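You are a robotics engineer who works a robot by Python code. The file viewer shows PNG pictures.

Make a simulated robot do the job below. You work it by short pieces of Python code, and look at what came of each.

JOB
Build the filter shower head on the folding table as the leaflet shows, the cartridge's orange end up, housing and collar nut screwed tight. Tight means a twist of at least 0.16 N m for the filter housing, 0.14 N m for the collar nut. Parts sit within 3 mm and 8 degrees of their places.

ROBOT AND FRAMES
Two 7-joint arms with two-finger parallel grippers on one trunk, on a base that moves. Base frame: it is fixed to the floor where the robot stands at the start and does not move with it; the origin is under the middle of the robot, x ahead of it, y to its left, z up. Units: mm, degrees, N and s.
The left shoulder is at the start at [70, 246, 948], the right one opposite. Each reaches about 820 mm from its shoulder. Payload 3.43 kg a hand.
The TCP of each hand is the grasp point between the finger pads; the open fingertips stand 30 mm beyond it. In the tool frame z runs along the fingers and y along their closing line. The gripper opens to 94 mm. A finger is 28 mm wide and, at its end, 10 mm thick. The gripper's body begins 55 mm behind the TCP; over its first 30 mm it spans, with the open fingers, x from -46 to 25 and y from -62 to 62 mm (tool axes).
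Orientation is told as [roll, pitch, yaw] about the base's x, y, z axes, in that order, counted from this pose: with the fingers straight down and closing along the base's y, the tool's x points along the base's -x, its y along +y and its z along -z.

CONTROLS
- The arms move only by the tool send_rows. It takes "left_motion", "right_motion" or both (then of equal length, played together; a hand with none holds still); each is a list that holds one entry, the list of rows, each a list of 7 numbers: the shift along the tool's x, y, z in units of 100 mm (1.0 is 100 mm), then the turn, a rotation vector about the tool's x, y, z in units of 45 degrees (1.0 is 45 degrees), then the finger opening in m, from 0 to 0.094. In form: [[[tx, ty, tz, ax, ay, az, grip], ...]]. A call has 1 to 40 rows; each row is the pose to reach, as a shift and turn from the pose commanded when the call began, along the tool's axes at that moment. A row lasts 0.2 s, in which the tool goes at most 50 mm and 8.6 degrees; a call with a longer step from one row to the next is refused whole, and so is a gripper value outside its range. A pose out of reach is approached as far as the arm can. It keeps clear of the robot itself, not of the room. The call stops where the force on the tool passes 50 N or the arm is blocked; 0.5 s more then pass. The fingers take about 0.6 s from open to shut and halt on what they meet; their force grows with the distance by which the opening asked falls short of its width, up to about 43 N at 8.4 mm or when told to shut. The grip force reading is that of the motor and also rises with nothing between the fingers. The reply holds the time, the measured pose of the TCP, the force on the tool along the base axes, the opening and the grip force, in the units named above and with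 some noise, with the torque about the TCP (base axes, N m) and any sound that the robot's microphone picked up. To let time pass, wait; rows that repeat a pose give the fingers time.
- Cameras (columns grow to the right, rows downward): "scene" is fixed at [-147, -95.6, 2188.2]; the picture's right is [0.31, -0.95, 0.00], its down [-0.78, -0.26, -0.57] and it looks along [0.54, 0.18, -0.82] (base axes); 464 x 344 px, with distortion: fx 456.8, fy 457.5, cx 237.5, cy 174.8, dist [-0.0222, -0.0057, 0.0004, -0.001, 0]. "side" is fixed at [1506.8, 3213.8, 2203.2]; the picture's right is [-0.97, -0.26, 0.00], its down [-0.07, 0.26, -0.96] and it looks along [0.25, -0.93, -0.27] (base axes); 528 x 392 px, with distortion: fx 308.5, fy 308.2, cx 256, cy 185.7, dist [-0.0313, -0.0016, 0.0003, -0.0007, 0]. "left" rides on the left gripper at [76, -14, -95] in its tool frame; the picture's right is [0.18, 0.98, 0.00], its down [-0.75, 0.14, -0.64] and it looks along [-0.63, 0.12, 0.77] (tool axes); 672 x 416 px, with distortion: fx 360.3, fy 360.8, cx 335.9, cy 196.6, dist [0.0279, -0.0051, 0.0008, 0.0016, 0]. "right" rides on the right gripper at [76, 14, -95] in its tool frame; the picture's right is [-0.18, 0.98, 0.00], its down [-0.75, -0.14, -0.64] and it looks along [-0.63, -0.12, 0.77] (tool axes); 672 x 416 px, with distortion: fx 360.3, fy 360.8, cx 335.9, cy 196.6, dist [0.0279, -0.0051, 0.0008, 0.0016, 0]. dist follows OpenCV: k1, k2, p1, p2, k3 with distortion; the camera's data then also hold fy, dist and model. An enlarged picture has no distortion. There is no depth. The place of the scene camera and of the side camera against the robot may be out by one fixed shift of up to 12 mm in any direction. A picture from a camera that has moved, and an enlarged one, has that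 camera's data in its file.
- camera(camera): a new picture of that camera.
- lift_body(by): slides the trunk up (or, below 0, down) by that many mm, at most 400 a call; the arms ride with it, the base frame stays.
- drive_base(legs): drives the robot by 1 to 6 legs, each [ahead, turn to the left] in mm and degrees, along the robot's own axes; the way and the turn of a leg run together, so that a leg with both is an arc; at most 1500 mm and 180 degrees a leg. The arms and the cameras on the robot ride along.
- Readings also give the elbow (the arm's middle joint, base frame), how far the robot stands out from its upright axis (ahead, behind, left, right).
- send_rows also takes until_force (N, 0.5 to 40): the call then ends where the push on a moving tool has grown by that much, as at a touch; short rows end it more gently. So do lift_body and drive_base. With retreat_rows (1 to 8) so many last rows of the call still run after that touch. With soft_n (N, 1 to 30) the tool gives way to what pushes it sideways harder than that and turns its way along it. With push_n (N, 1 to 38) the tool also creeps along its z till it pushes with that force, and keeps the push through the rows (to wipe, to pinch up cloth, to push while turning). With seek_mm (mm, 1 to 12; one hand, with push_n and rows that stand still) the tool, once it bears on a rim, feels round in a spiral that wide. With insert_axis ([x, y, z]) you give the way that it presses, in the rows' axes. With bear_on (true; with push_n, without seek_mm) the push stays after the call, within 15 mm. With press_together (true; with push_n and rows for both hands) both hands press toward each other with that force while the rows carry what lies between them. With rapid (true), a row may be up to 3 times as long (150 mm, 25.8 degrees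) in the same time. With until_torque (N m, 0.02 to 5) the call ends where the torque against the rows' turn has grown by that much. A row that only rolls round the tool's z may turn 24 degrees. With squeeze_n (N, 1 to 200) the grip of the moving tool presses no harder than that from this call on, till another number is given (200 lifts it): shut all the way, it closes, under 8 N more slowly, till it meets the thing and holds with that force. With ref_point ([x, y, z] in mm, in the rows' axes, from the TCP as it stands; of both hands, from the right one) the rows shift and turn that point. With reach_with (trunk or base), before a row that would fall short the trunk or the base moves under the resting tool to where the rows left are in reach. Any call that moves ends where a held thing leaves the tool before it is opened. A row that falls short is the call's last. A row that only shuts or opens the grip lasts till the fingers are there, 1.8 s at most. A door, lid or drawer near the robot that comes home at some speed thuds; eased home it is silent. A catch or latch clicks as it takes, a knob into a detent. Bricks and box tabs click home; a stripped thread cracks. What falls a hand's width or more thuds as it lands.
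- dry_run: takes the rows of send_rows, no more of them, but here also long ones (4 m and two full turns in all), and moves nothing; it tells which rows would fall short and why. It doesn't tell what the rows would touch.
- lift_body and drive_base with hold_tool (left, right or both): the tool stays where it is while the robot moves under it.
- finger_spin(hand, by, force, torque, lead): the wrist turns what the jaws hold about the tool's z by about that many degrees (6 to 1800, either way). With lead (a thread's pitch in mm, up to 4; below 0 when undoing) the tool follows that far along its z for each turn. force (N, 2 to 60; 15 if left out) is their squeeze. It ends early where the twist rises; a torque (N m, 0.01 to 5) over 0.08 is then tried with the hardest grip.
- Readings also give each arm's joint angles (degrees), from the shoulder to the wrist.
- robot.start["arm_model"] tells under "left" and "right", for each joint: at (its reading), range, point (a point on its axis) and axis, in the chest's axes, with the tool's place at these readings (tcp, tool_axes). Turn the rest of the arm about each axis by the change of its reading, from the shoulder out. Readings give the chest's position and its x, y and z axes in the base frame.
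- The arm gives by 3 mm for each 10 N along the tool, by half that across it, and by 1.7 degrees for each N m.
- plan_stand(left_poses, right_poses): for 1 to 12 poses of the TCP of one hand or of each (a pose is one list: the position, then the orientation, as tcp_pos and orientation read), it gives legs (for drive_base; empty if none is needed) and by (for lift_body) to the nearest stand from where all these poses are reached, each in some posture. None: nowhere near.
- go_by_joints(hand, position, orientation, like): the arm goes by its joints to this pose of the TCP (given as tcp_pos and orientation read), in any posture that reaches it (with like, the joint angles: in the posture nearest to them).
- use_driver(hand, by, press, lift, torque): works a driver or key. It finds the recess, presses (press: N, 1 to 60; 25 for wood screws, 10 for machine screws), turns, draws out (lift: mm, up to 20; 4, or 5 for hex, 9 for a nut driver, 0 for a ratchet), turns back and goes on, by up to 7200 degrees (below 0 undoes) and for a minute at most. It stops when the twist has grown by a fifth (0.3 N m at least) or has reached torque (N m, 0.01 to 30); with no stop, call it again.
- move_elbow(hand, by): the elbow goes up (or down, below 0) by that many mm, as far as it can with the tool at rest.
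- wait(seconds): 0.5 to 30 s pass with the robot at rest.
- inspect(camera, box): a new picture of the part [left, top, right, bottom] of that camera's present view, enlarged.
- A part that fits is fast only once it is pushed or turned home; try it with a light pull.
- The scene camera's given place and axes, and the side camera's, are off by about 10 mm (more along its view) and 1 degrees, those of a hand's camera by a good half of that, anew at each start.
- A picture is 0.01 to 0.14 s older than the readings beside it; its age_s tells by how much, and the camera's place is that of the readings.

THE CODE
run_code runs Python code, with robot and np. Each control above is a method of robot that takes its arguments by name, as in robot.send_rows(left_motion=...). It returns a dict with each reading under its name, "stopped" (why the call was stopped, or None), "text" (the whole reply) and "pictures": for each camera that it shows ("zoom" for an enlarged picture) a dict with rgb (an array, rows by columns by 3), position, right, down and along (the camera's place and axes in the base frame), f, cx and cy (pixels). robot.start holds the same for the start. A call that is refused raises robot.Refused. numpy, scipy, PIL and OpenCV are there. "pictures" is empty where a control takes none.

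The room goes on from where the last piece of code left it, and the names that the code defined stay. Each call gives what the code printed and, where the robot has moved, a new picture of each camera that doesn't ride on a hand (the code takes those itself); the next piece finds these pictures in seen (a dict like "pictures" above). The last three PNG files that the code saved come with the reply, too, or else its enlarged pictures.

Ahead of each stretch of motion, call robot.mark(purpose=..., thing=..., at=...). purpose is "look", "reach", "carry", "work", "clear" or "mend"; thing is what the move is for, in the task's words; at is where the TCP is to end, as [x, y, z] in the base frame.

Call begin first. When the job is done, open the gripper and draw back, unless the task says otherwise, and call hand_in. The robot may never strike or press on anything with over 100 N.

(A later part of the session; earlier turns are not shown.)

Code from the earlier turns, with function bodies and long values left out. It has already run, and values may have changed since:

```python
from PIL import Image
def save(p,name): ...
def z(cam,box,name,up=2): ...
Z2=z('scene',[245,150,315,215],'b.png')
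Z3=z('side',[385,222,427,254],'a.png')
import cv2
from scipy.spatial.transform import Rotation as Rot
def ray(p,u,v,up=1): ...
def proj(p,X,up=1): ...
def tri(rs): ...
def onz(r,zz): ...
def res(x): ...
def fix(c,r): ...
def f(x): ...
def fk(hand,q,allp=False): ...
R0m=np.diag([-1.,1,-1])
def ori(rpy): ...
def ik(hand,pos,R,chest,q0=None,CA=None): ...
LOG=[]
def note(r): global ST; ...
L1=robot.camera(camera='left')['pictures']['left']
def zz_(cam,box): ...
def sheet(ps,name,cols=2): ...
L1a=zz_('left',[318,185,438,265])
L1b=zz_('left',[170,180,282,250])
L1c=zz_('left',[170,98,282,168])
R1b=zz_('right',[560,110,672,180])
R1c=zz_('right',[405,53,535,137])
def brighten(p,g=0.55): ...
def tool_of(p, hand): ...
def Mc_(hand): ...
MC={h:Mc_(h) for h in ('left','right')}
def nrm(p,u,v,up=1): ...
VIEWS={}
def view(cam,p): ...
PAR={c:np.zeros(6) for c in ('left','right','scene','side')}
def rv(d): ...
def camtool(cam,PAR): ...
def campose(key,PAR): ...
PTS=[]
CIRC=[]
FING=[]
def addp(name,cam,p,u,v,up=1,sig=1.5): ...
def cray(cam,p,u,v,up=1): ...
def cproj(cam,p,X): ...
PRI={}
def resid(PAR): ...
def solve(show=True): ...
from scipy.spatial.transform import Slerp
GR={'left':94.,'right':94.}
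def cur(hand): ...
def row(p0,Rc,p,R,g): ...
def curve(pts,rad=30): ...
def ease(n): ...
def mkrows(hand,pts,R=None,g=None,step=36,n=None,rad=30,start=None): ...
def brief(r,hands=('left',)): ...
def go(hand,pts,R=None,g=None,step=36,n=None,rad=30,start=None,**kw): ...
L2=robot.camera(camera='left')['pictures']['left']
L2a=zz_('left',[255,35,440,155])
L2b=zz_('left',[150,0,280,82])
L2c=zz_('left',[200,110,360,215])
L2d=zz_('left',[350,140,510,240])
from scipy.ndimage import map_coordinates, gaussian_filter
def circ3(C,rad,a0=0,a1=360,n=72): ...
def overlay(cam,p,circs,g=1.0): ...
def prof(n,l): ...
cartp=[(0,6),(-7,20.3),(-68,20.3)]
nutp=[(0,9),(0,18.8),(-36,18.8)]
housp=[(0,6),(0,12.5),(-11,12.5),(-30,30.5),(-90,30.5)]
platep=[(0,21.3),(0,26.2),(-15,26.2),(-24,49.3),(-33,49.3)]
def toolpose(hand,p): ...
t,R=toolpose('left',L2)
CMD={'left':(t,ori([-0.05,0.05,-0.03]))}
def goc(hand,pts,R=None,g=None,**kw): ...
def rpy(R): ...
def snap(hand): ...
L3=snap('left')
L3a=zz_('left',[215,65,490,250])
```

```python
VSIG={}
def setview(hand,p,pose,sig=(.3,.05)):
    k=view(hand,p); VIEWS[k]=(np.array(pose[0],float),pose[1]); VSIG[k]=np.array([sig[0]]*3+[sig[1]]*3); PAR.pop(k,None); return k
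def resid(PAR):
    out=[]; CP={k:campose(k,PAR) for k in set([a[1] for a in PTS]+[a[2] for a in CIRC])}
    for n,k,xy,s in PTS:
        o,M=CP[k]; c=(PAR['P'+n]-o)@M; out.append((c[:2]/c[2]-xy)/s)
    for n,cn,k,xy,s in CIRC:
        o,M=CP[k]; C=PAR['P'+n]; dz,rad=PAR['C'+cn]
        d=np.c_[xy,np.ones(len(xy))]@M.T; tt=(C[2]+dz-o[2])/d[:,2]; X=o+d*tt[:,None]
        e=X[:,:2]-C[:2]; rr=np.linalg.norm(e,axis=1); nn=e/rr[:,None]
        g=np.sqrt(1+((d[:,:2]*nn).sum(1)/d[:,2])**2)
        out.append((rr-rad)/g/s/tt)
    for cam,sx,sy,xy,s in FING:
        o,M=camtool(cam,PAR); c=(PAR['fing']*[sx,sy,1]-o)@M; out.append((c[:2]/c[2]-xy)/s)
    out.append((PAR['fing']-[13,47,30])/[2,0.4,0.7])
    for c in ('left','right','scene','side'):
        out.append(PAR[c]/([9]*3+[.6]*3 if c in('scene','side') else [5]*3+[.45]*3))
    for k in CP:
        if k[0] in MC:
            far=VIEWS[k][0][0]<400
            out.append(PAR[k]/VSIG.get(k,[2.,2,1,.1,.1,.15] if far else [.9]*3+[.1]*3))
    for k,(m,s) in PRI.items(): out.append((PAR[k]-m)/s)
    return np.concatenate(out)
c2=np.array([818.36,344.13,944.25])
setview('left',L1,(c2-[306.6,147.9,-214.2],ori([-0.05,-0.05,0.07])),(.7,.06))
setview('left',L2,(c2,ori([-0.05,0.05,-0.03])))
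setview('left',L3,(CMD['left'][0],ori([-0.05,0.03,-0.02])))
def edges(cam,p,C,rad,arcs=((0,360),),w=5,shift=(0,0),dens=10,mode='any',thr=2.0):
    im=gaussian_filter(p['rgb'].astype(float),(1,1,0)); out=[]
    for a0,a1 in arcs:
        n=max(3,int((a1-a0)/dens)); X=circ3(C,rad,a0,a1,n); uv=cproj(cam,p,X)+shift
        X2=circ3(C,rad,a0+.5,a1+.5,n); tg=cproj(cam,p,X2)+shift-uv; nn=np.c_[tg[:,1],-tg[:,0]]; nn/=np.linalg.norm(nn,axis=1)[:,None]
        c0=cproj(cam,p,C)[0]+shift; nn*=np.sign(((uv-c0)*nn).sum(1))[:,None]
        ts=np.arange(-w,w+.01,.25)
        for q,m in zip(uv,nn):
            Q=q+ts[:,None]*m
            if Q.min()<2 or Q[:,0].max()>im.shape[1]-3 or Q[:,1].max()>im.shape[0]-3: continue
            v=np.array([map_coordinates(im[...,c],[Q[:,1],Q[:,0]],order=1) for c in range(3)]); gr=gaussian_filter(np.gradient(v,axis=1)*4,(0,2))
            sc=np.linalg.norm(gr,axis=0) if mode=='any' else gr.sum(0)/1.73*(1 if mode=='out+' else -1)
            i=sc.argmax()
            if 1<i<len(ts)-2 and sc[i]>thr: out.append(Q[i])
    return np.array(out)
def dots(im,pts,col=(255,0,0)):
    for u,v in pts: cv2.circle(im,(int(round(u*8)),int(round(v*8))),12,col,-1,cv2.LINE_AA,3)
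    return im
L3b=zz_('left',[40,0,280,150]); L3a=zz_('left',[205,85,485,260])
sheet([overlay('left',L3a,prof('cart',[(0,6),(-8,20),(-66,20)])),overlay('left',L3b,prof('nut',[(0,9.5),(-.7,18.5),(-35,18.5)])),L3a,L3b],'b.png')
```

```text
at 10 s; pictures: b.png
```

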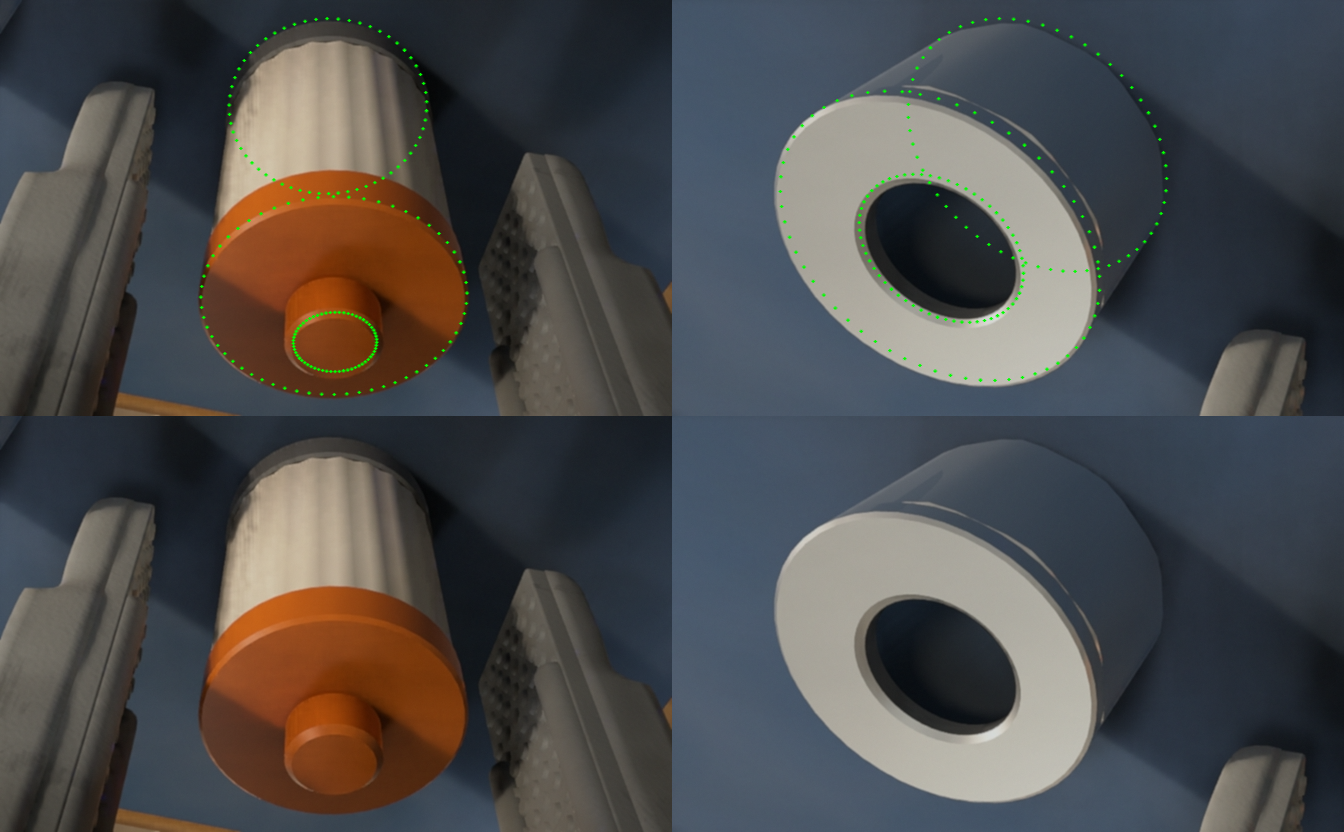

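```python
SHOW={}
def addc(n,cn,cam,p,arcs=((0,360),),w=6,shift=(0,0),mode='any',sig=1.2,dens=10,thr=2.0):
    dz,rad=PAR['C'+cn]; e=edges(cam,p,PAR['P'+n]+[0,0,dz],rad,arcs,w,shift,dens,mode,thr)
    k=view(cam,p); CIRC[:]=[c for c in CIRC if not(c[0]==n and c[1]==cn and c[2]==k)]
    if len(e): CIRC.append((n,cn,k,nrm(p,e[:,0],e[:,1]),sig/p['f'])); SHOW.setdefault(id(p),{})[(n,cn)]=e
def showc(cam,p,g=1.0,extra=[]):
    d=SHOW.get(id(p),{}); im=overlay(cam,p,[(PAR['P'+n]+[0,0,PAR['C'+cn][0]],PAR['C'+cn][1]) for n,cn in d]+extra,g)
    for e in d.values(): dots(im,e)
    return im
PAR['Cnut_top']=np.array([-.7,18.5]); PAR['Ccart_cap']=np.array([-8.,20]); PAR['Ccart_low']=np.array([-15.,20]); PAR['Ccart_bot']=np.array([-65.5,20]); PAR['Cnut_bot']=np.array([-35,18.3])
PRI['Ccart_bot']=([-66,20],[5,.1]); PRI['Cnut_bot']=([-35,18.3],[5,.1]); PRI['Ccart_low']=([-15,20],[5,.1])
addp('cart','left',L3a,335,764-416,1,2)
addc('nut','nut_top','left',L3b,((-150,40),),8); addc('nut','nut_top','left',L2b,((-130,40),),8); addc('nut','nut_top','left',L1a,((-80,100),),5); addc('nut','nut_top','right',R1b,((-40,130),),6)
addc('cart','cart_cap','left',L3a,((-80,110),),8); addc('cart','cart_cap','left',L2a,((-80,110),),8); addc('cart','cart_cap','left',L1a,((-60,110),),5)
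addc('cart','cart_low','left',L3a,((135,250),),10); addc('cart','cart_low','left',L2a,((135,250),),8); addc('cart','cart_low','left',L1a,((140,260),),5)
addc('cart','cart_bot','left',L3a,((140,240),),7,thr=.7); addc('cart','cart_bot','left',L2a,((140,240),),6,thr=.7); addc('cart','cart_bot','left',L1a,((140,260),),5,thr=.7)
addc('nut','nut_bot','left',L3b,((70,190),),7,thr=.7); addc('nut','nut_bot','right',R1b,((160,290),),6,thr=.7); addc('nut','nut_bot','left',L1a,((130,260),),5,thr=.7)
s=solve()
sheet([showc('left',p,.7) for p in (L3a,L3b,L2a,L2b,L1a)]+[showc('right',R1b)],'a.png')
print(toolpose('left',L3)[0],toolpose('left',L2)[0])
```

```text
cost 58.3 n 364
left [ 9.84 -5.73 -2.88 -0.15  0.23 -0.4 ] +- [0.78 0.35 1.28 0.09 0.09 0.1 ]
right [ 0.86  4.53  6.19 -0.21  0.09 -0.37] +- [0.75 0.47 1.23 0.14 0.15 0.12]
scene [ 5.86  6.63 -9.89 -0.1  -0.31  0.52] +- [7.04 7.69 6.24 0.24 0.3  0.19]
side [-4.19  4.15 -1.55  0.48 -0.04 -0.15] +- [8.25 8.05 8.17 0.16 0.37 0.17]
fing [13.5  47.08 29.89] +- [0.19 0.38 0.69]
Pball [772.83 -17.93 861.44] +- [1.38 0.57 1.91]
Pplate [706.27  77.82 839.89] +- [1.25 0.74 1.81]
Pnut [798.42 271.93 843.35] +- [0.82 0.33 1.39]
Pcart [819.88 347.63 874.36] +- [0.83 0.33 1.38]
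Phous [829.51  90.41 896.01] +- [1.34 0.51 1.73]
PmBR [ 872.57 -105.18  806.86] +- [1.72 0.84 2.13]
PmBL [925.25 429.72 805.53] +- [3.56 1.88 3.45]
Cnut_top [-0.11 18.55] +- [0.31 0.06]
Ccart_cap [-8.   19.85] +- [0.3  0.09]
Ccart_low [-14.85  20.16] +- [0.35 0.1 ]
Ccart_bot [-64.8  20. ] +- [0.4  0.09]
Cnut_bot [-34.06  18.3 ] +- [0.34 0.08]
[820.72 347.86 862.77] [818.23 344.13 944.46]
at 10 s; pictures: a.png
```

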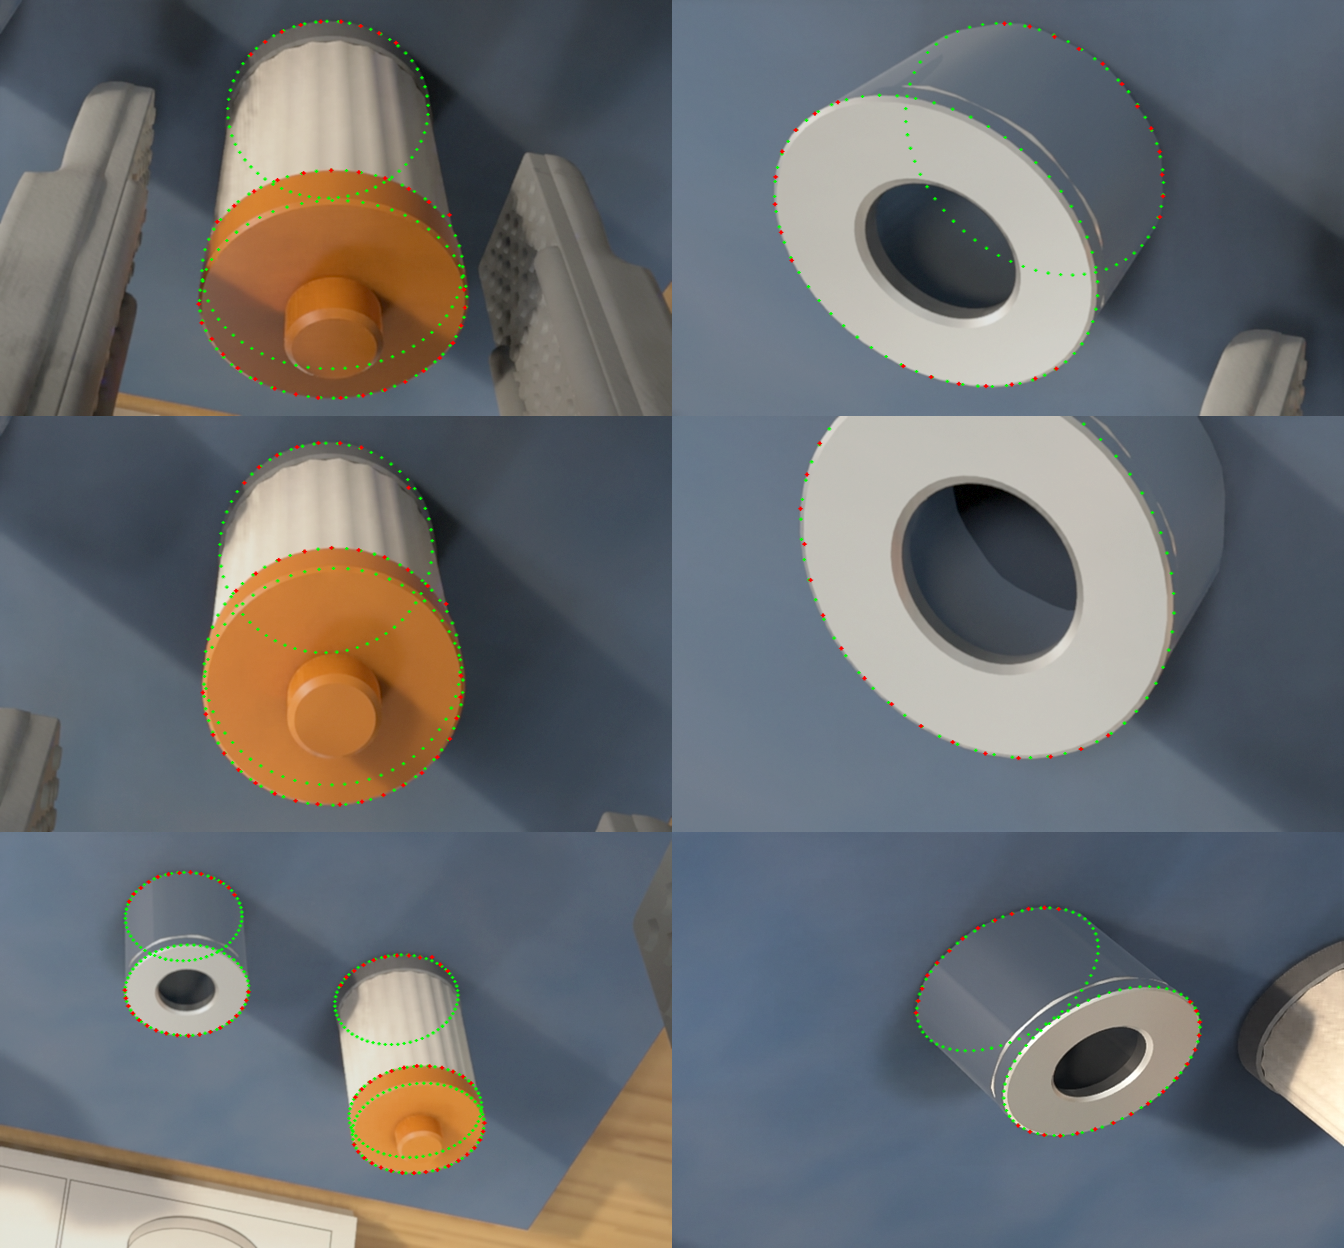

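```python
def grip(hand,g,sq=None,n=1):
    kw={} if sq is None else {'squeeze_n':sq}
    r=note(robot.send_rows(**{hand+'_motion':[[[0,0,0,0,0,0,g/1000]]*n]},**kw)); GR[hand]=g; brief(r,(hand,)); return r
r=grip('left',0,16)
L4=snap('left')
if 34<r['left_opening']<43:
    robot.mark(purpose='carry',thing='filter cartridge',at=[706,78,879])
    goc('left',[[820.6,348,935],[724,124,925]],None,None,rad=45)
    L5=snap('left'); setview('left',L5,CMD['left'],(.5,.06)); sheet([L4,L5],'a.png')
```

```text
t 12.6 stopped: None
  left [823.1, 346.4, 862.9] [-0.1, 0.0, 0.0] F [-0.9, 0.1, 0.1] T [0.0, -0.03, 0.03] open 39.8 12.9 q [92.6, 47.2, 87.6, 68.1, -52.5, -109.9, 56.4]
  >> left_mean force: [0.05, 0.0, 0.07]
  >> right_mean force: [0.06, 0.06, 0.05]
  >> left joints allow a turn about the tool's z of: [240.0, -120.0]
cam says [822.52 346.22 863.47] [-0.17  0.22  0.07]
t 14.8 stopped: stopped in row 6 (left hand): the held thing left the tool; the commanded pose is now the measured one
  left [797.6, 289.6, 933.3] [0.0, -0.1, 0.1] F [-0.9, -0.3, 1.0] T [0.03, -0.02, 0.0] open 18.7 0.1 q [100.8, 46.8, 87.0, 77.7, -43.7, -118.7, 71.4]
  >> left joints allow a turn about the tool's z of: [270.0, -170.0]
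  >> stopped in row 6 (left hand): the held thing left the tool; the commanded pose is now the measured one
cam says [795.95 289.31 934.7 ] [-0.02  0.15  0.03]
at 15 s; pictures: scene, side, a.png
```

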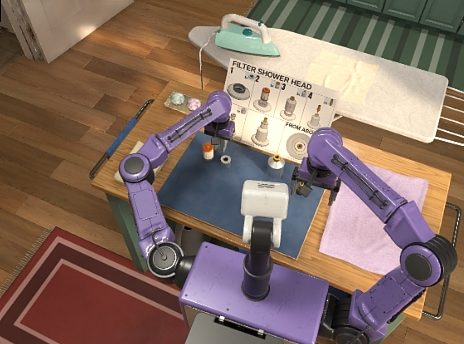

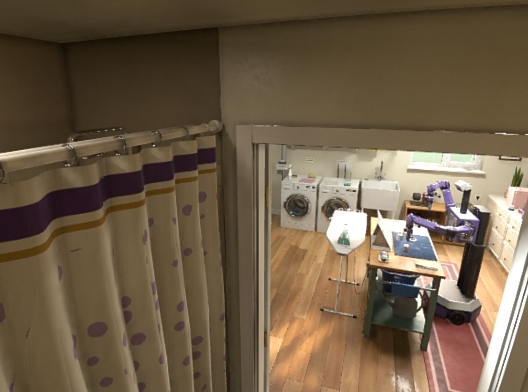

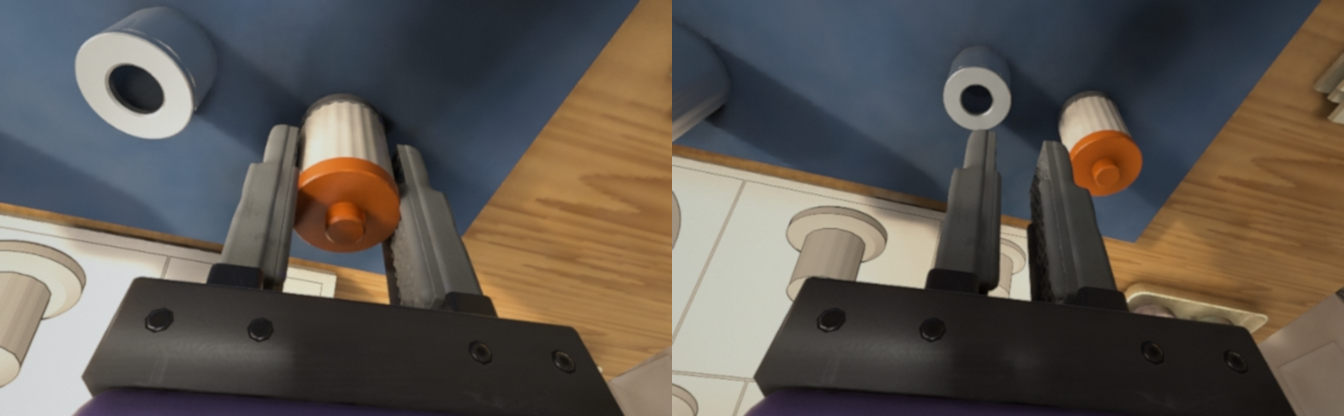

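```python
print(LOG[-2]['text']); print(LOG[-1]['text'])
t5=(np.array(ST['left_tcp_pos'])+tool_of(L5,'left')[0])/2
setview('left',L5,(t5,ori([0,0,0.05])),(.9,.08))
L5a=zz_('left',[345,80,535,205]); L5b=zz_('left',[230,35,390,135])
addc('nut','nut_top','left',L5b,((-100,100),),9); addc('nut','nut_bot','left',L5b,((130,230),),9,thr=.7)
PAR['Pcart2']=PAR['Pcart'].copy()
addc('cart2','cart_cap','left',L5a,((0,130),),12); addc('cart2','cart_low','left',L5a,((160,270),),10)
s=solve(False); print(PAR['Pcart'],PAR['Pcart2'],toolpose('left',L5)[0],t5)
im4=np.array(Image.fromarray(brighten(L4)[85:265,200:490]).resize((672,416),Image.LANCZOS))
sheet([showc('left',L5a,.7),showc('left',L5b,.7),L5a,im4],'a.png')
```

```text
clock: 12.6
left_tcp_pos: [823.1, 346.4, 862.9]
left_orientation: [-0.1, 0.0, 0.0]
left_wrist_force: [-0.9, 0.1, 0.1]
left_mean force: [0.05, 0.0, 0.07]
left_torque: [0.0, -0.03, 0.03]
left_opening: 39.8
left_finger_force: 12.9
left_joint angles: [92.6, 47.2, 87.6, 68.1, -52.5, -109.9, 56.4]
left_elbow: [500.9, 438.6, 1045.6]
right_tcp_pos: [562.7, -68.0, 1145.3]
right_orientation: [-0.1, 0.0, -0.1]
right_wrist_force: [-0.4, 0.1, 0.8]
right_mean force: [0.06, 0.06, 0.05]
right_torque: [0.01, -0.02, 0.01]
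right_opening: 94.1
right_finger_force: 0.0
right_joint angles: [166.6, 22.5, 55.4, 101.0, 11.5, -109.6, 90.4]
right_elbow: [357.6, -334.7, 1302.7]
left joints allow a turn about the tool's z of: [240.0, -120.0]
trunk travel left (down, up): [-618.0, 222.0]
robot x, y, heading: [205.9, -1.1, 0.2]
stands out: [671.0, 272.0, 502.0, 408.0]
chest position: [211.2, -0.2, 1043.5]
chest axes: [[1.0, -0.0009, -0.0001], [0.0009, 1.0, -0.0001], [0.0001, 0.0001, 1.0]]
clock: 14.8
left_tcp_pos: [797.6, 289.6, 933.3]
left_orientation: [0.0, -0.1, 0.1]
left_wrist_force: [-0.9, -0.3, 1.0]
left_torque: [0.03, -0.02, 0.0]
left_opening: 18.7
left_finger_force: 0.1
left_joint angles: [100.8, 46.8, 87.0, 77.7, -43.7, -118.7, 71.4]
left_elbow: [498.5, 436.2, 1074.6]
right_tcp_pos: [562.6, -67.8, 1145.3]
right_orientation: [-0.1, 0.0, 0.0]
right_wrist_force: [-0.9, 1.0, 0.1]
right_torque: [0.0, -0.03, -0.03]
right_opening: 94.1
right_finger_force: 0.0
right_joint angles: [166.5, 22.6, 55.4, 101.1, 11.4, -109.4, 90.3]
right_elbow: [362.2, -335.3, 1301.3]
left joints allow a turn about the tool's z of: [270.0, -170.0]
trunk travel left (down, up): [-618.0, 222.0]
robot x, y, heading: [205.9, -1.1, 0.3]
stands out: [642.0, 272.0, 504.0, 408.0]
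chest position: [211.1, 0.2, 1043.1]
chest axes: [[1.0, -0.0008, 0.0], [0.0008, 1.0, -0.0003], [0.0, 0.0003, 1.0]]
stopped in row 6 (left hand): the held thing left the tool; the commanded pose is now the measured one
[819.84 347.54 874.51] [825.55 355.34 860.28] [796.77 289.45 934.  ] [796.77 289.45 934.  ]
at 16 s; pictures: a.png
```

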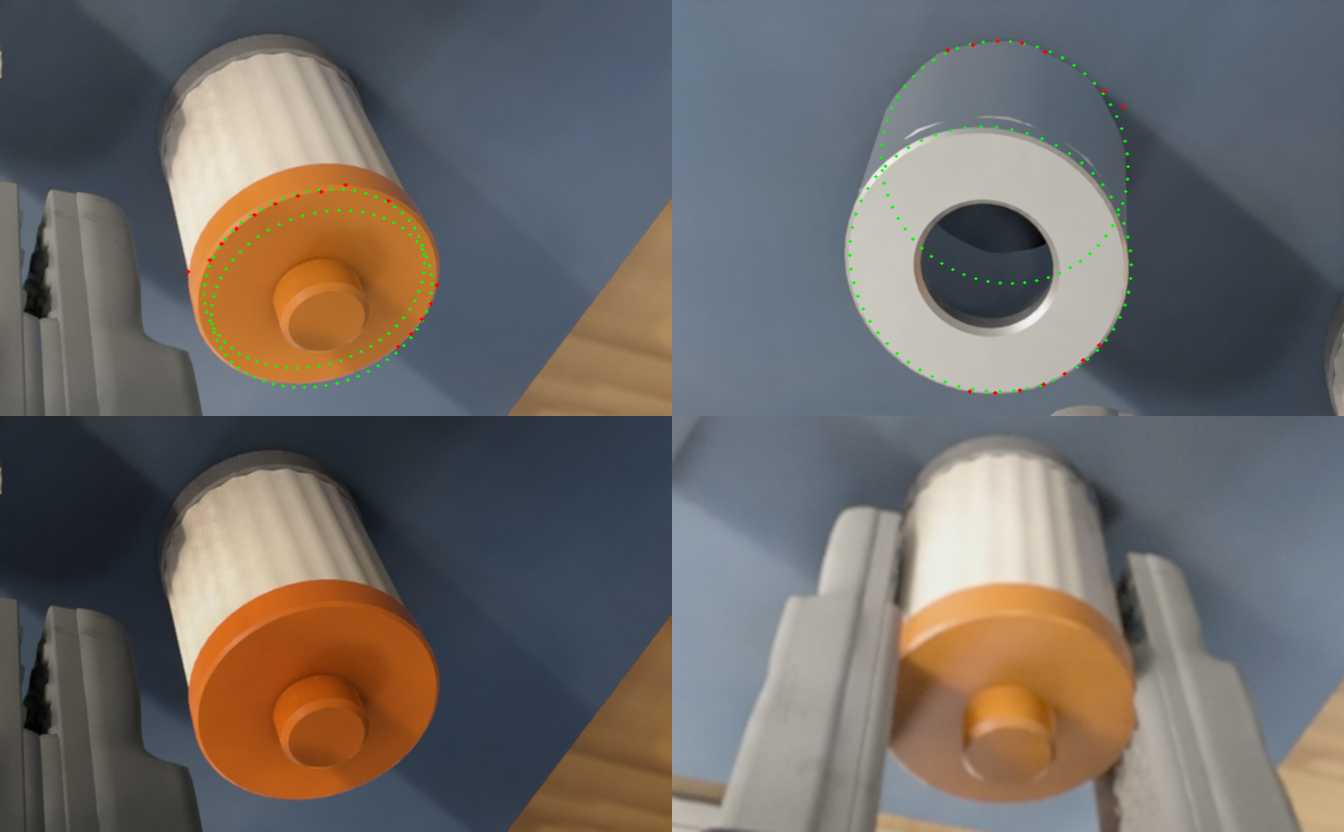

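```python
PAR['Pcart2']=onz(cray('left',L5a,326,317),874.5); print(PAR['Pcart2'])
PRI['Pcart2']=([820,347,874.5],[50,50,.3])
addp('cart2','left',L5a,326,317)
addc('cart2','cart_cap','left',L5a,((-50,110),),6); addc('cart2','cart_low','left',L5a,((160,270),),6)
s=solve(False); print(PAR['Pcart'],PAR['Pcart2'],toolpose('left',L5)[0],toolpose('left',L5a)[0],t5, L5['position'],L5a['position'],L5b['position'])
F0=zz_('left',[250,115,450,300]); F1=zz_('left',[290,125,402,195]); sheet([brighten(F0),brighten(F1),showc('left',L5a,.7)],'a.png')
```

```text
[813.57 346.74 874.5 ]
[820.15 347.62 873.65] [813.84 346.42 874.53] [796.77 289.45 934.  ] [796.37 290.89 932.91] [796.77 289.45 934.  ] [ 720.2  275.3 1029.9] [ 720.3  275.4 1029.8] [ 720.3  275.4 1029.8]
at 16 s; pictures: a.png
```

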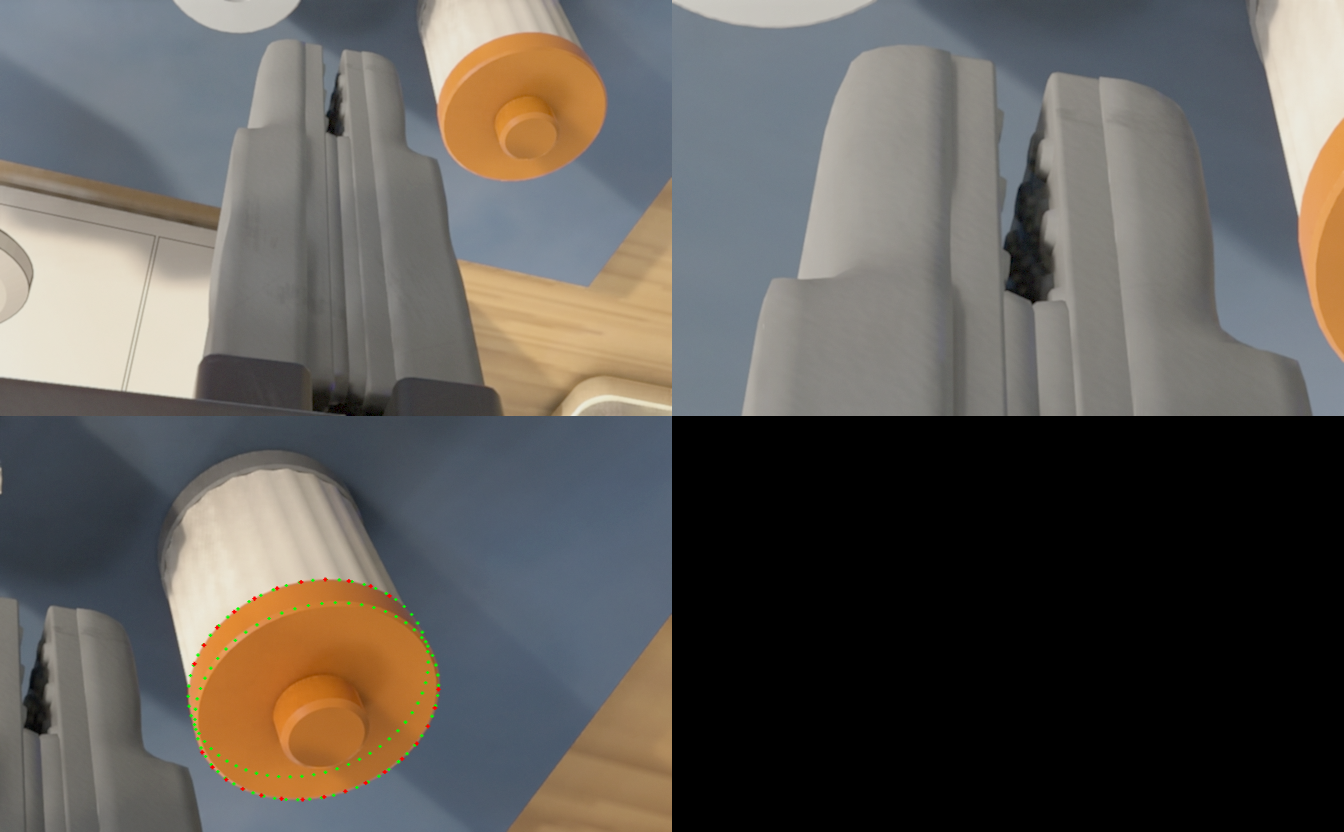

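```python
FING[:]=[f if len(f)==6 else f+(94.1,) for f in FING]
for cam,p,sx,sy,u,v,sg,op in [('left',F1,1,-1,323,60,4,0),('left',F1,1,1,377,72,4,0),('left',L2c,1,-1,290,49,3,63.9),('left',L2d,1,1,314,39,3,63.9),('left',L2d,-1,1,232,242,3,63.9)]:
    FING.append((cam,sx,sy,nrm(p,u,v)[0],sg/p['f'],op))
PAR['fing']=np.array([13.5,1,30.])
def resid(PAR):
    out=[]; CP={k:campose(k,PAR) for k in set([a[1] for a in PTS]+[a[2] for a in CIRC])}
    for n,k,xy,s in PTS:
        o,M=CP[k]; c=(PAR['P'+n]-o)@M; out.append((c[:2]/c[2]-xy)/s)
    for n,cn,k,xy,s in CIRC:
        o,M=CP[k]; C=PAR['P'+n]; dz,rad=PAR['C'+cn]
        d=np.c_[xy,np.ones(len(xy))]@M.T; tt=(C[2]+dz-o[2])/d[:,2]; X=o+d*tt[:,None]
        e=X[:,:2]-C[:2]; rr=np.linalg.norm(e,axis=1); nn=e/rr[:,None]
        g=np.sqrt(1+((d[:,:2]*nn).sum(1)/d[:,2])**2)
        out.append((rr-rad)/g/s/tt)
    for cam,sx,sy,xy,s,op in FING:
        o,M=camtool(cam,PAR); c=((PAR['fing']+[0,op/2,0])*[sx,sy,1]-o)@M; out.append((c[:2]/c[2]-xy)/s)
    out.append((PAR['fing']-[13.7,1,30])/[1,1.5,0.7])
    for c in ('left','right','scene','side'):
        out.append(PAR[c]/([9]*3+[.6]*3 if c in('scene','side') else [5]*3+[.45]*3))
    for k in CP:
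        if k[0] in MC:
            far=VIEWS[k][0][0]<400
            out.append(PAR[k]/VSIG.get(k,[2.,2,1,.1,.1,.15] if far else [.9]*3+[.1]*3))
    for k,(m,s) in PRI.items(): out.append((PAR[k]-m)/s)
    for f in TIES.values(): out.append(np.atleast_1d(f(PAR)))
    return np.concatenate(out)
PRI.pop('Pcart2')
for k in ('Ccart_bot','Cnut_bot','Ccart_low'): PRI.pop(k)
TIES={'c2':lambda P:(P['Pcart2'][2]-P['Pcart'][2])/.1,
 'cr':lambda P:np.array([P['Ccart_bot'][1]-P['Ccart_cap'][1],P['Ccart_low'][1]-P['Ccart_cap'][1],P['Cnut_bot'][1]-P['Cnut_top'][1]+.1])/.15,
 'mat':lambda P:(P['Pcart'][2]+P['Ccart_bot'][0]-P['Pnut'][2]-P['Cnut_bot'][0])/.6}
s=solve(); print(toolpose('left',L5a)[0],toolpose('left',L3)[0])
```

```text
cost 90.6 n 422
left [13.3  -6.38 -7.76 -0.11  0.22 -0.42] +- [0.55 0.29 1.01 0.09 0.09 0.1 ]
right [ 3.86  5.51  1.87 -0.11  0.06 -0.33] +- [0.55 0.45 0.97 0.13 0.15 0.12]
scene [ 3.77  5.77 -7.47 -0.1  -0.33  0.55] +- [6.81 7.54 6.02 0.24 0.29 0.19]
side [-4.02  4.63 -2.72  0.36 -0.06 -0.23] +- [8.22 8.1  8.23 0.16 0.37 0.17]
fing [14.03  1.83 30.03] +- [0.15 0.2  0.69]
Pball [769.07 -18.24 867.08] +- [1.23 0.56 1.69]
Pplate [702.68  77.2  845.26] +- [1.09 0.72 1.59]
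Pnut [795.08 271.08 848.21] +- [0.6  0.28 1.14]
Pcart [816.56 346.9  878.97] +- [0.63 0.29 1.13]
Phous [825.76  89.76 901.41] +- [1.18 0.49 1.5 ]
PmBR [ 868.47 -105.42  812.92] +- [1.58 0.83 1.92]
PmBL [921.97 429.01 810.24] +- [3.5  1.86 3.34]
Cnut_top [-0.11 18.54] +- [0.31 0.07]
Ccart_cap [-7.94 19.97] +- [0.28 0.08]
Ccart_low [-14.62  20.22] +- [0.33 0.13]
Ccart_bot [-64.66  20.02] +- [0.38 0.15]
Cnut_bot [-33.74  18.47] +- [0.34 0.11]
Pcart2 [810.63 345.96 878.99] +- [0.65 0.37 1.14]
[796.58 291.02 932.46] [820.72 347.8  862.79]
at 16 s; pictures: none, as the robot has not moved
```

```python
import copy
def trial(fl,fr):
    global PTS,CIRC,FING,PAR
    b=(PTS,CIRC,FING,copy.deepcopy(PAR)); sc={'left':fl,'right':fr,'scene':1,'side':1}
    PTS=[(n,k,xy/sc[k[0]],s) for n,k,xy,s in PTS]; CIRC=[(n,cn,k,xy/sc[k[0]],s) for n,cn,k,xy,s in CIRC]; FING=[(c,sx,sy,xy/sc[c],s,op) for c,sx,sy,xy,s,op in FING]
    s=solve(False); print(fl,fr,round(s.cost,1),PAR['left'],PAR['fing'],PAR['Pcart2'],PAR['Pplate'],toolpose('left',L5a)[0])
    PTS,CIRC,FING,PAR=b
for fl in (.98,.99,1,1.01,1.02): trial(fl,1)
```

```text
0.98 1 109.6 [10.94 -5.85 -4.77 -0.12  0.22 -0.37] [13.97  1.74 29.99] [811.6  346.06 877.66] [702.12  75.14 844.03] [796.91 290.6  932.07]
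0.99 1 93.8 [12.03 -6.09 -6.24 -0.11  0.24 -0.39] [13.99  1.78 30.01] [811.17 346.02 878.27] [702.4   76.15 844.59] [796.76 290.8  932.29]
1 1 90.6 [13.3  -6.38 -7.76 -0.11  0.22 -0.42] [14.03  1.83 30.03] [810.63 345.96 878.99] [702.68  77.2  845.26] [796.58 291.02 932.46]
1.01 1 100.2 [14.55 -6.66 -9.33 -0.1   0.21 -0.44] [14.06  1.89 30.05] [810.09 345.9  879.71] [702.87  78.21 845.98] [796.41 291.22 932.64]
1.02 1 119.4 [ 15.59  -6.87 -10.91  -0.08   0.26  -0.46] [14.09  1.93 30.06] [809.66 345.85 880.31] [702.95  79.09 846.63] [796.27 291.39 932.87]
at 16 s; pictures: none, as the robot has not moved
```

```python
def mkrows(hand,pts,R=None,g=None,step=36,n=None,rad=30,start=None):
    p0,Rc=cur(hand) if start is None else start
    R=Rc if R is None else (ori(R) if np.ndim(R)==1 else R)
    c,s=curve([p0]+list(pts),rad); ang=np.degrees(Rot.from_matrix(Rc.T@R).magnitude())
    if n is None: n=int(max(2,np.ceil(s[-1]/step/0.72),np.ceil(ang/7.5/0.72)))
    g0=GR[hand]; g=g0 if g is None else g; sl=Slerp([0,1],Rot.from_matrix([Rc,R])); rows=[]
    for i,u in enumerate(ease(n)):
        u=min(u,1); p=np.array([np.interp(u*s[-1],s,c[:,k]) for k in range(3)])
        ng=max(1,min(int(abs(g-g0)//12),3,n))
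        rows.append(row(p0,Rc,p,sl(u).as_matrix(),g0+(g-g0)*min(1,(i+1)/ng)))
    return rows,g
CMD['left']=(toolpose('left',L5a)[0],ori([-0.02,0.0,0.06]))
robot.mark(purpose='mend',thing='filter cartridge',at=[810.6,346,865])
goc('left',[[810.6,346,930],[810.6,346,865]],[0,0,0],62,step=16,rad=22,squeeze_n=200,until_force=None) if False else goc('left',[[810.6,346,930],[810.6,346,865]],[0,0,0],62,step=16,rad=22,squeeze_n=200)
L6=snap('left'); L6b=zz_('left',[40,10,280,170]); L6a=zz_('left',[205,85,485,265]); setview('left',L6a,CMD['left'],(.6,.06))
addc('nut','nut_top','left',L6b,((-150,40),),8); addc('nut','nut_bot','left',L6b,((70,190),),7,thr=.7)
addc('cart2','cart_cap','left',L6a,((-80,110),),8); addc('cart2','cart_low','left',L6a,((135,250),),9); addc('cart2','cart_bot','left',L6a,((140,240),),6,thr=.7)
s=solve(False); print(s.cost,PAR['Pcart2'],toolpose('left',L6a)[0]); sheet([showc('left',L6a,.7),showc('left',L6b,.7)],'a.png')
```

```text
t 18.0 stopped: None
  left [809.8, 345.4, 866.5] [0.0, 0.0, 0.1] F [1.1, 0.2, 0.0] T [0.02, 0.0, 0.06] open 61.9 0.1 q [93.7, 49.7, 86.5, 72.4, -52.1, -109.8, 58.2]
  >> left joints allow a turn about the tool's z of: [240.0, -120.0]
cam says [809.81 345.84 864.77] [0.   0.17 0.03]
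152.06717185650027 [810.69 345.64 879.06] [810.06 346.72 864.79]
at 18 s; pictures: scene, side, a.png
```

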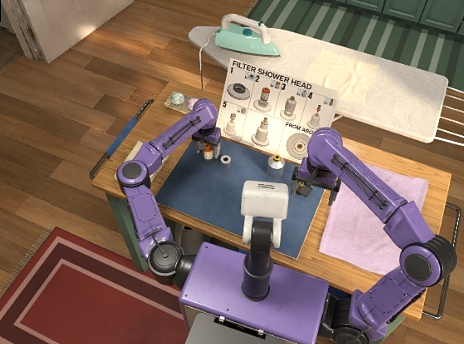

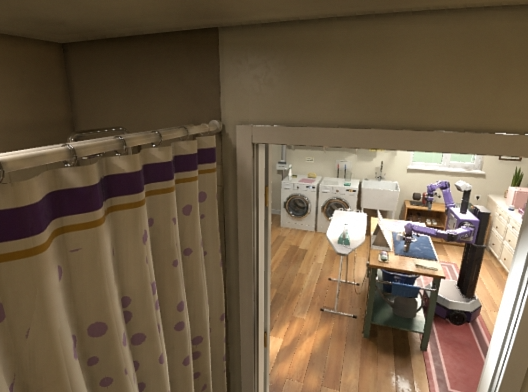

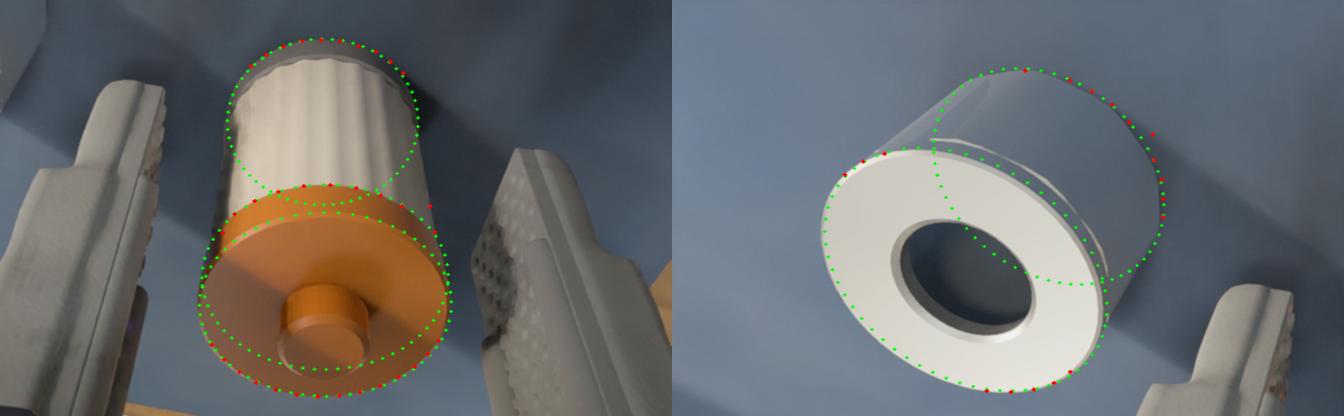

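```python
for it in range(2):
    addc('nut','nut_top','left',L6b,((-130,40),),7,mode='out-'); addc('nut','nut_bot','left',L6b,((80,190),),3,thr=.7)
    addc('cart2','cart_cap','left',L6a,((-80,100),),5); addc('cart2','cart_low','left',L6a,((145,245),),5)
    s=solve(False)
print(s.cost,PAR['Pcart2'],toolpose('left',L6a)[0])
CMD['left']=(toolpose('left',L6a)[0],CMD['left'][1])
r=grip('left',0,32)
L7=snap('left'); L7a=zz_('left',[205,85,485,265])
robot.mark(purpose='carry',thing='filter cartridge',at=[703,77,882])
p=CMD['left'][0]
goc('left',[p+[0,0,18]],None,None,n=4)
L8a=zz_('left',[205,85,485,265]); sheet([L7a,L8a],'a.png')
```

```text
106.74439592801127 [810.63 345.92 878.94] [809.79 347.23 864.83]
t 19.6 stopped: None
  left [811.3, 344.6, 865.2] [0.1, 0.0, -0.1] F [0.4, 0.3, 2.5] T [0.04, 0.0, -0.01] open 38.8 25.2 q [93.7, 49.6, 86.5, 72.4, -52.2, -109.6, 58.1]
  >> left_mean force: [0.36, -0.26, 0.89]
  >> right_mean force: [-0.25, 0.06, 0.16]
  >> left joints allow a turn about the tool's z of: [240.0, -120.0]
cam says [810.35 345.34 864.74] [0.11 0.14 0.04]
t 21.0 stopped: None
  left [810.7, 344.2, 882.6] [0.0, 0.0, -0.1] F [0.7, -0.1, -0.8] T [0.02, 0.02, -0.01] open 38.8 25.3 q [96.0, 49.5, 85.9, 72.3, -49.9, -111.8, 59.3]
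  >> left joints allow a turn about the tool's z of: [250.0, -120.0]
at 21 s; pictures: scene, side, a.png
```

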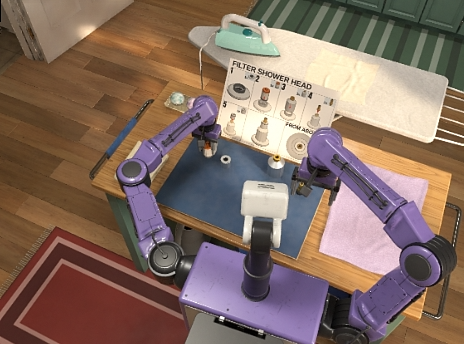

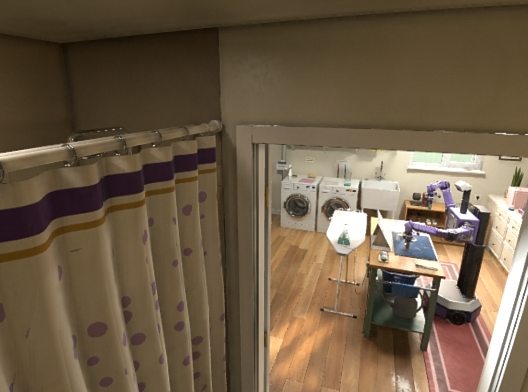

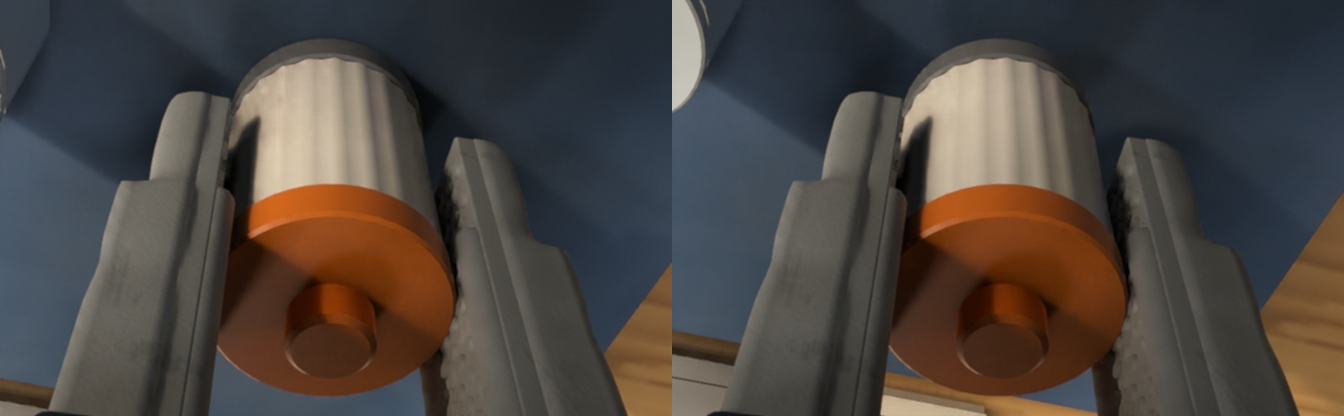

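```python
p=CMD['left'][0]
goc('left',[[p[0],p[1],930],[721,123,928]],None,None,rad=40,step=32)
L9=snap('left'); save(L9,'a.png')
```

```text
t 23.8 stopped: None
  left [722.6, 120.3, 928.0] [0.0, 0.0, 0.0] F [-0.5, -1.1, -0.2] T [0.02, 0.01, 0.0] open 38.8 25.2 q [104.3, 36.1, 84.3, 95.5, -41.8, -111.9, 95.6]
  >> left joints allow a turn about the tool's z of: [300.0, -140.0]
cam says [722.19 120.81 929.3 ] [0.15 0.18 0.05]
at 24 s; pictures: scene, side, a.png
```

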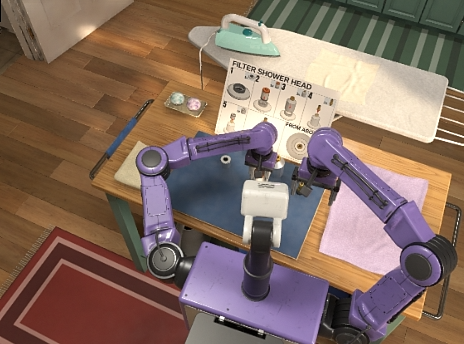

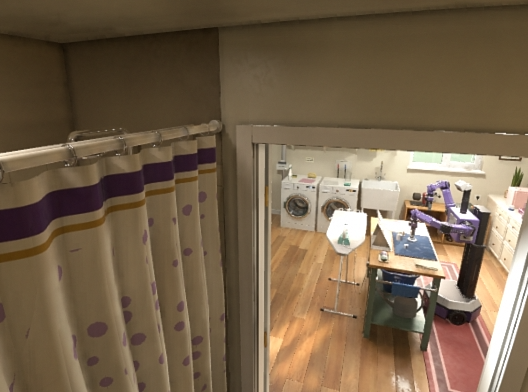

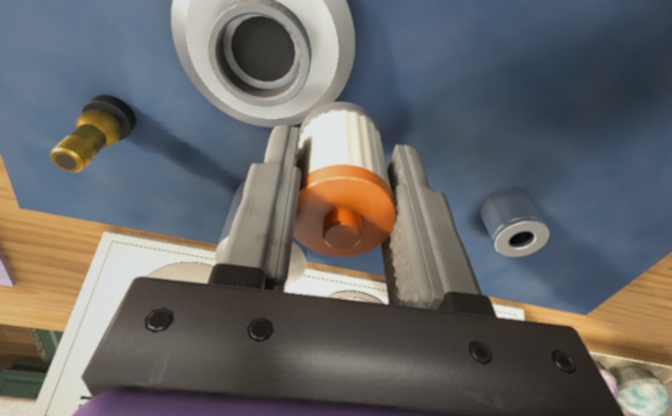

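```python
L9a=zz_('left',[160,0,370,130]); L9b=zz_('left',[30,88,170,178]); L9c=zz_('left',[450,182,580,265]); L9d=zz_('left',[205,85,485,265])
setview('left',L9a,(np.array([721.5,122.3,928.3]),ori([0.03,0.05,0])),(.7,.06))
R2a=zz_('right',[420,40,580,140])
platep=[(0,21.3),(0,26.2),(-13,21),(-13,17.5),(-21,49.3)]
sheet([overlay('left',L9a,prof('plate',platep)),L9a,overlay('left',L9b,prof('ball',[(0,5),(0,7.5)])),overlay('left',L9c,prof('nut',[(0,18.5)]))],'a.png')
```

```text
at 24 s; pictures: a.png
```

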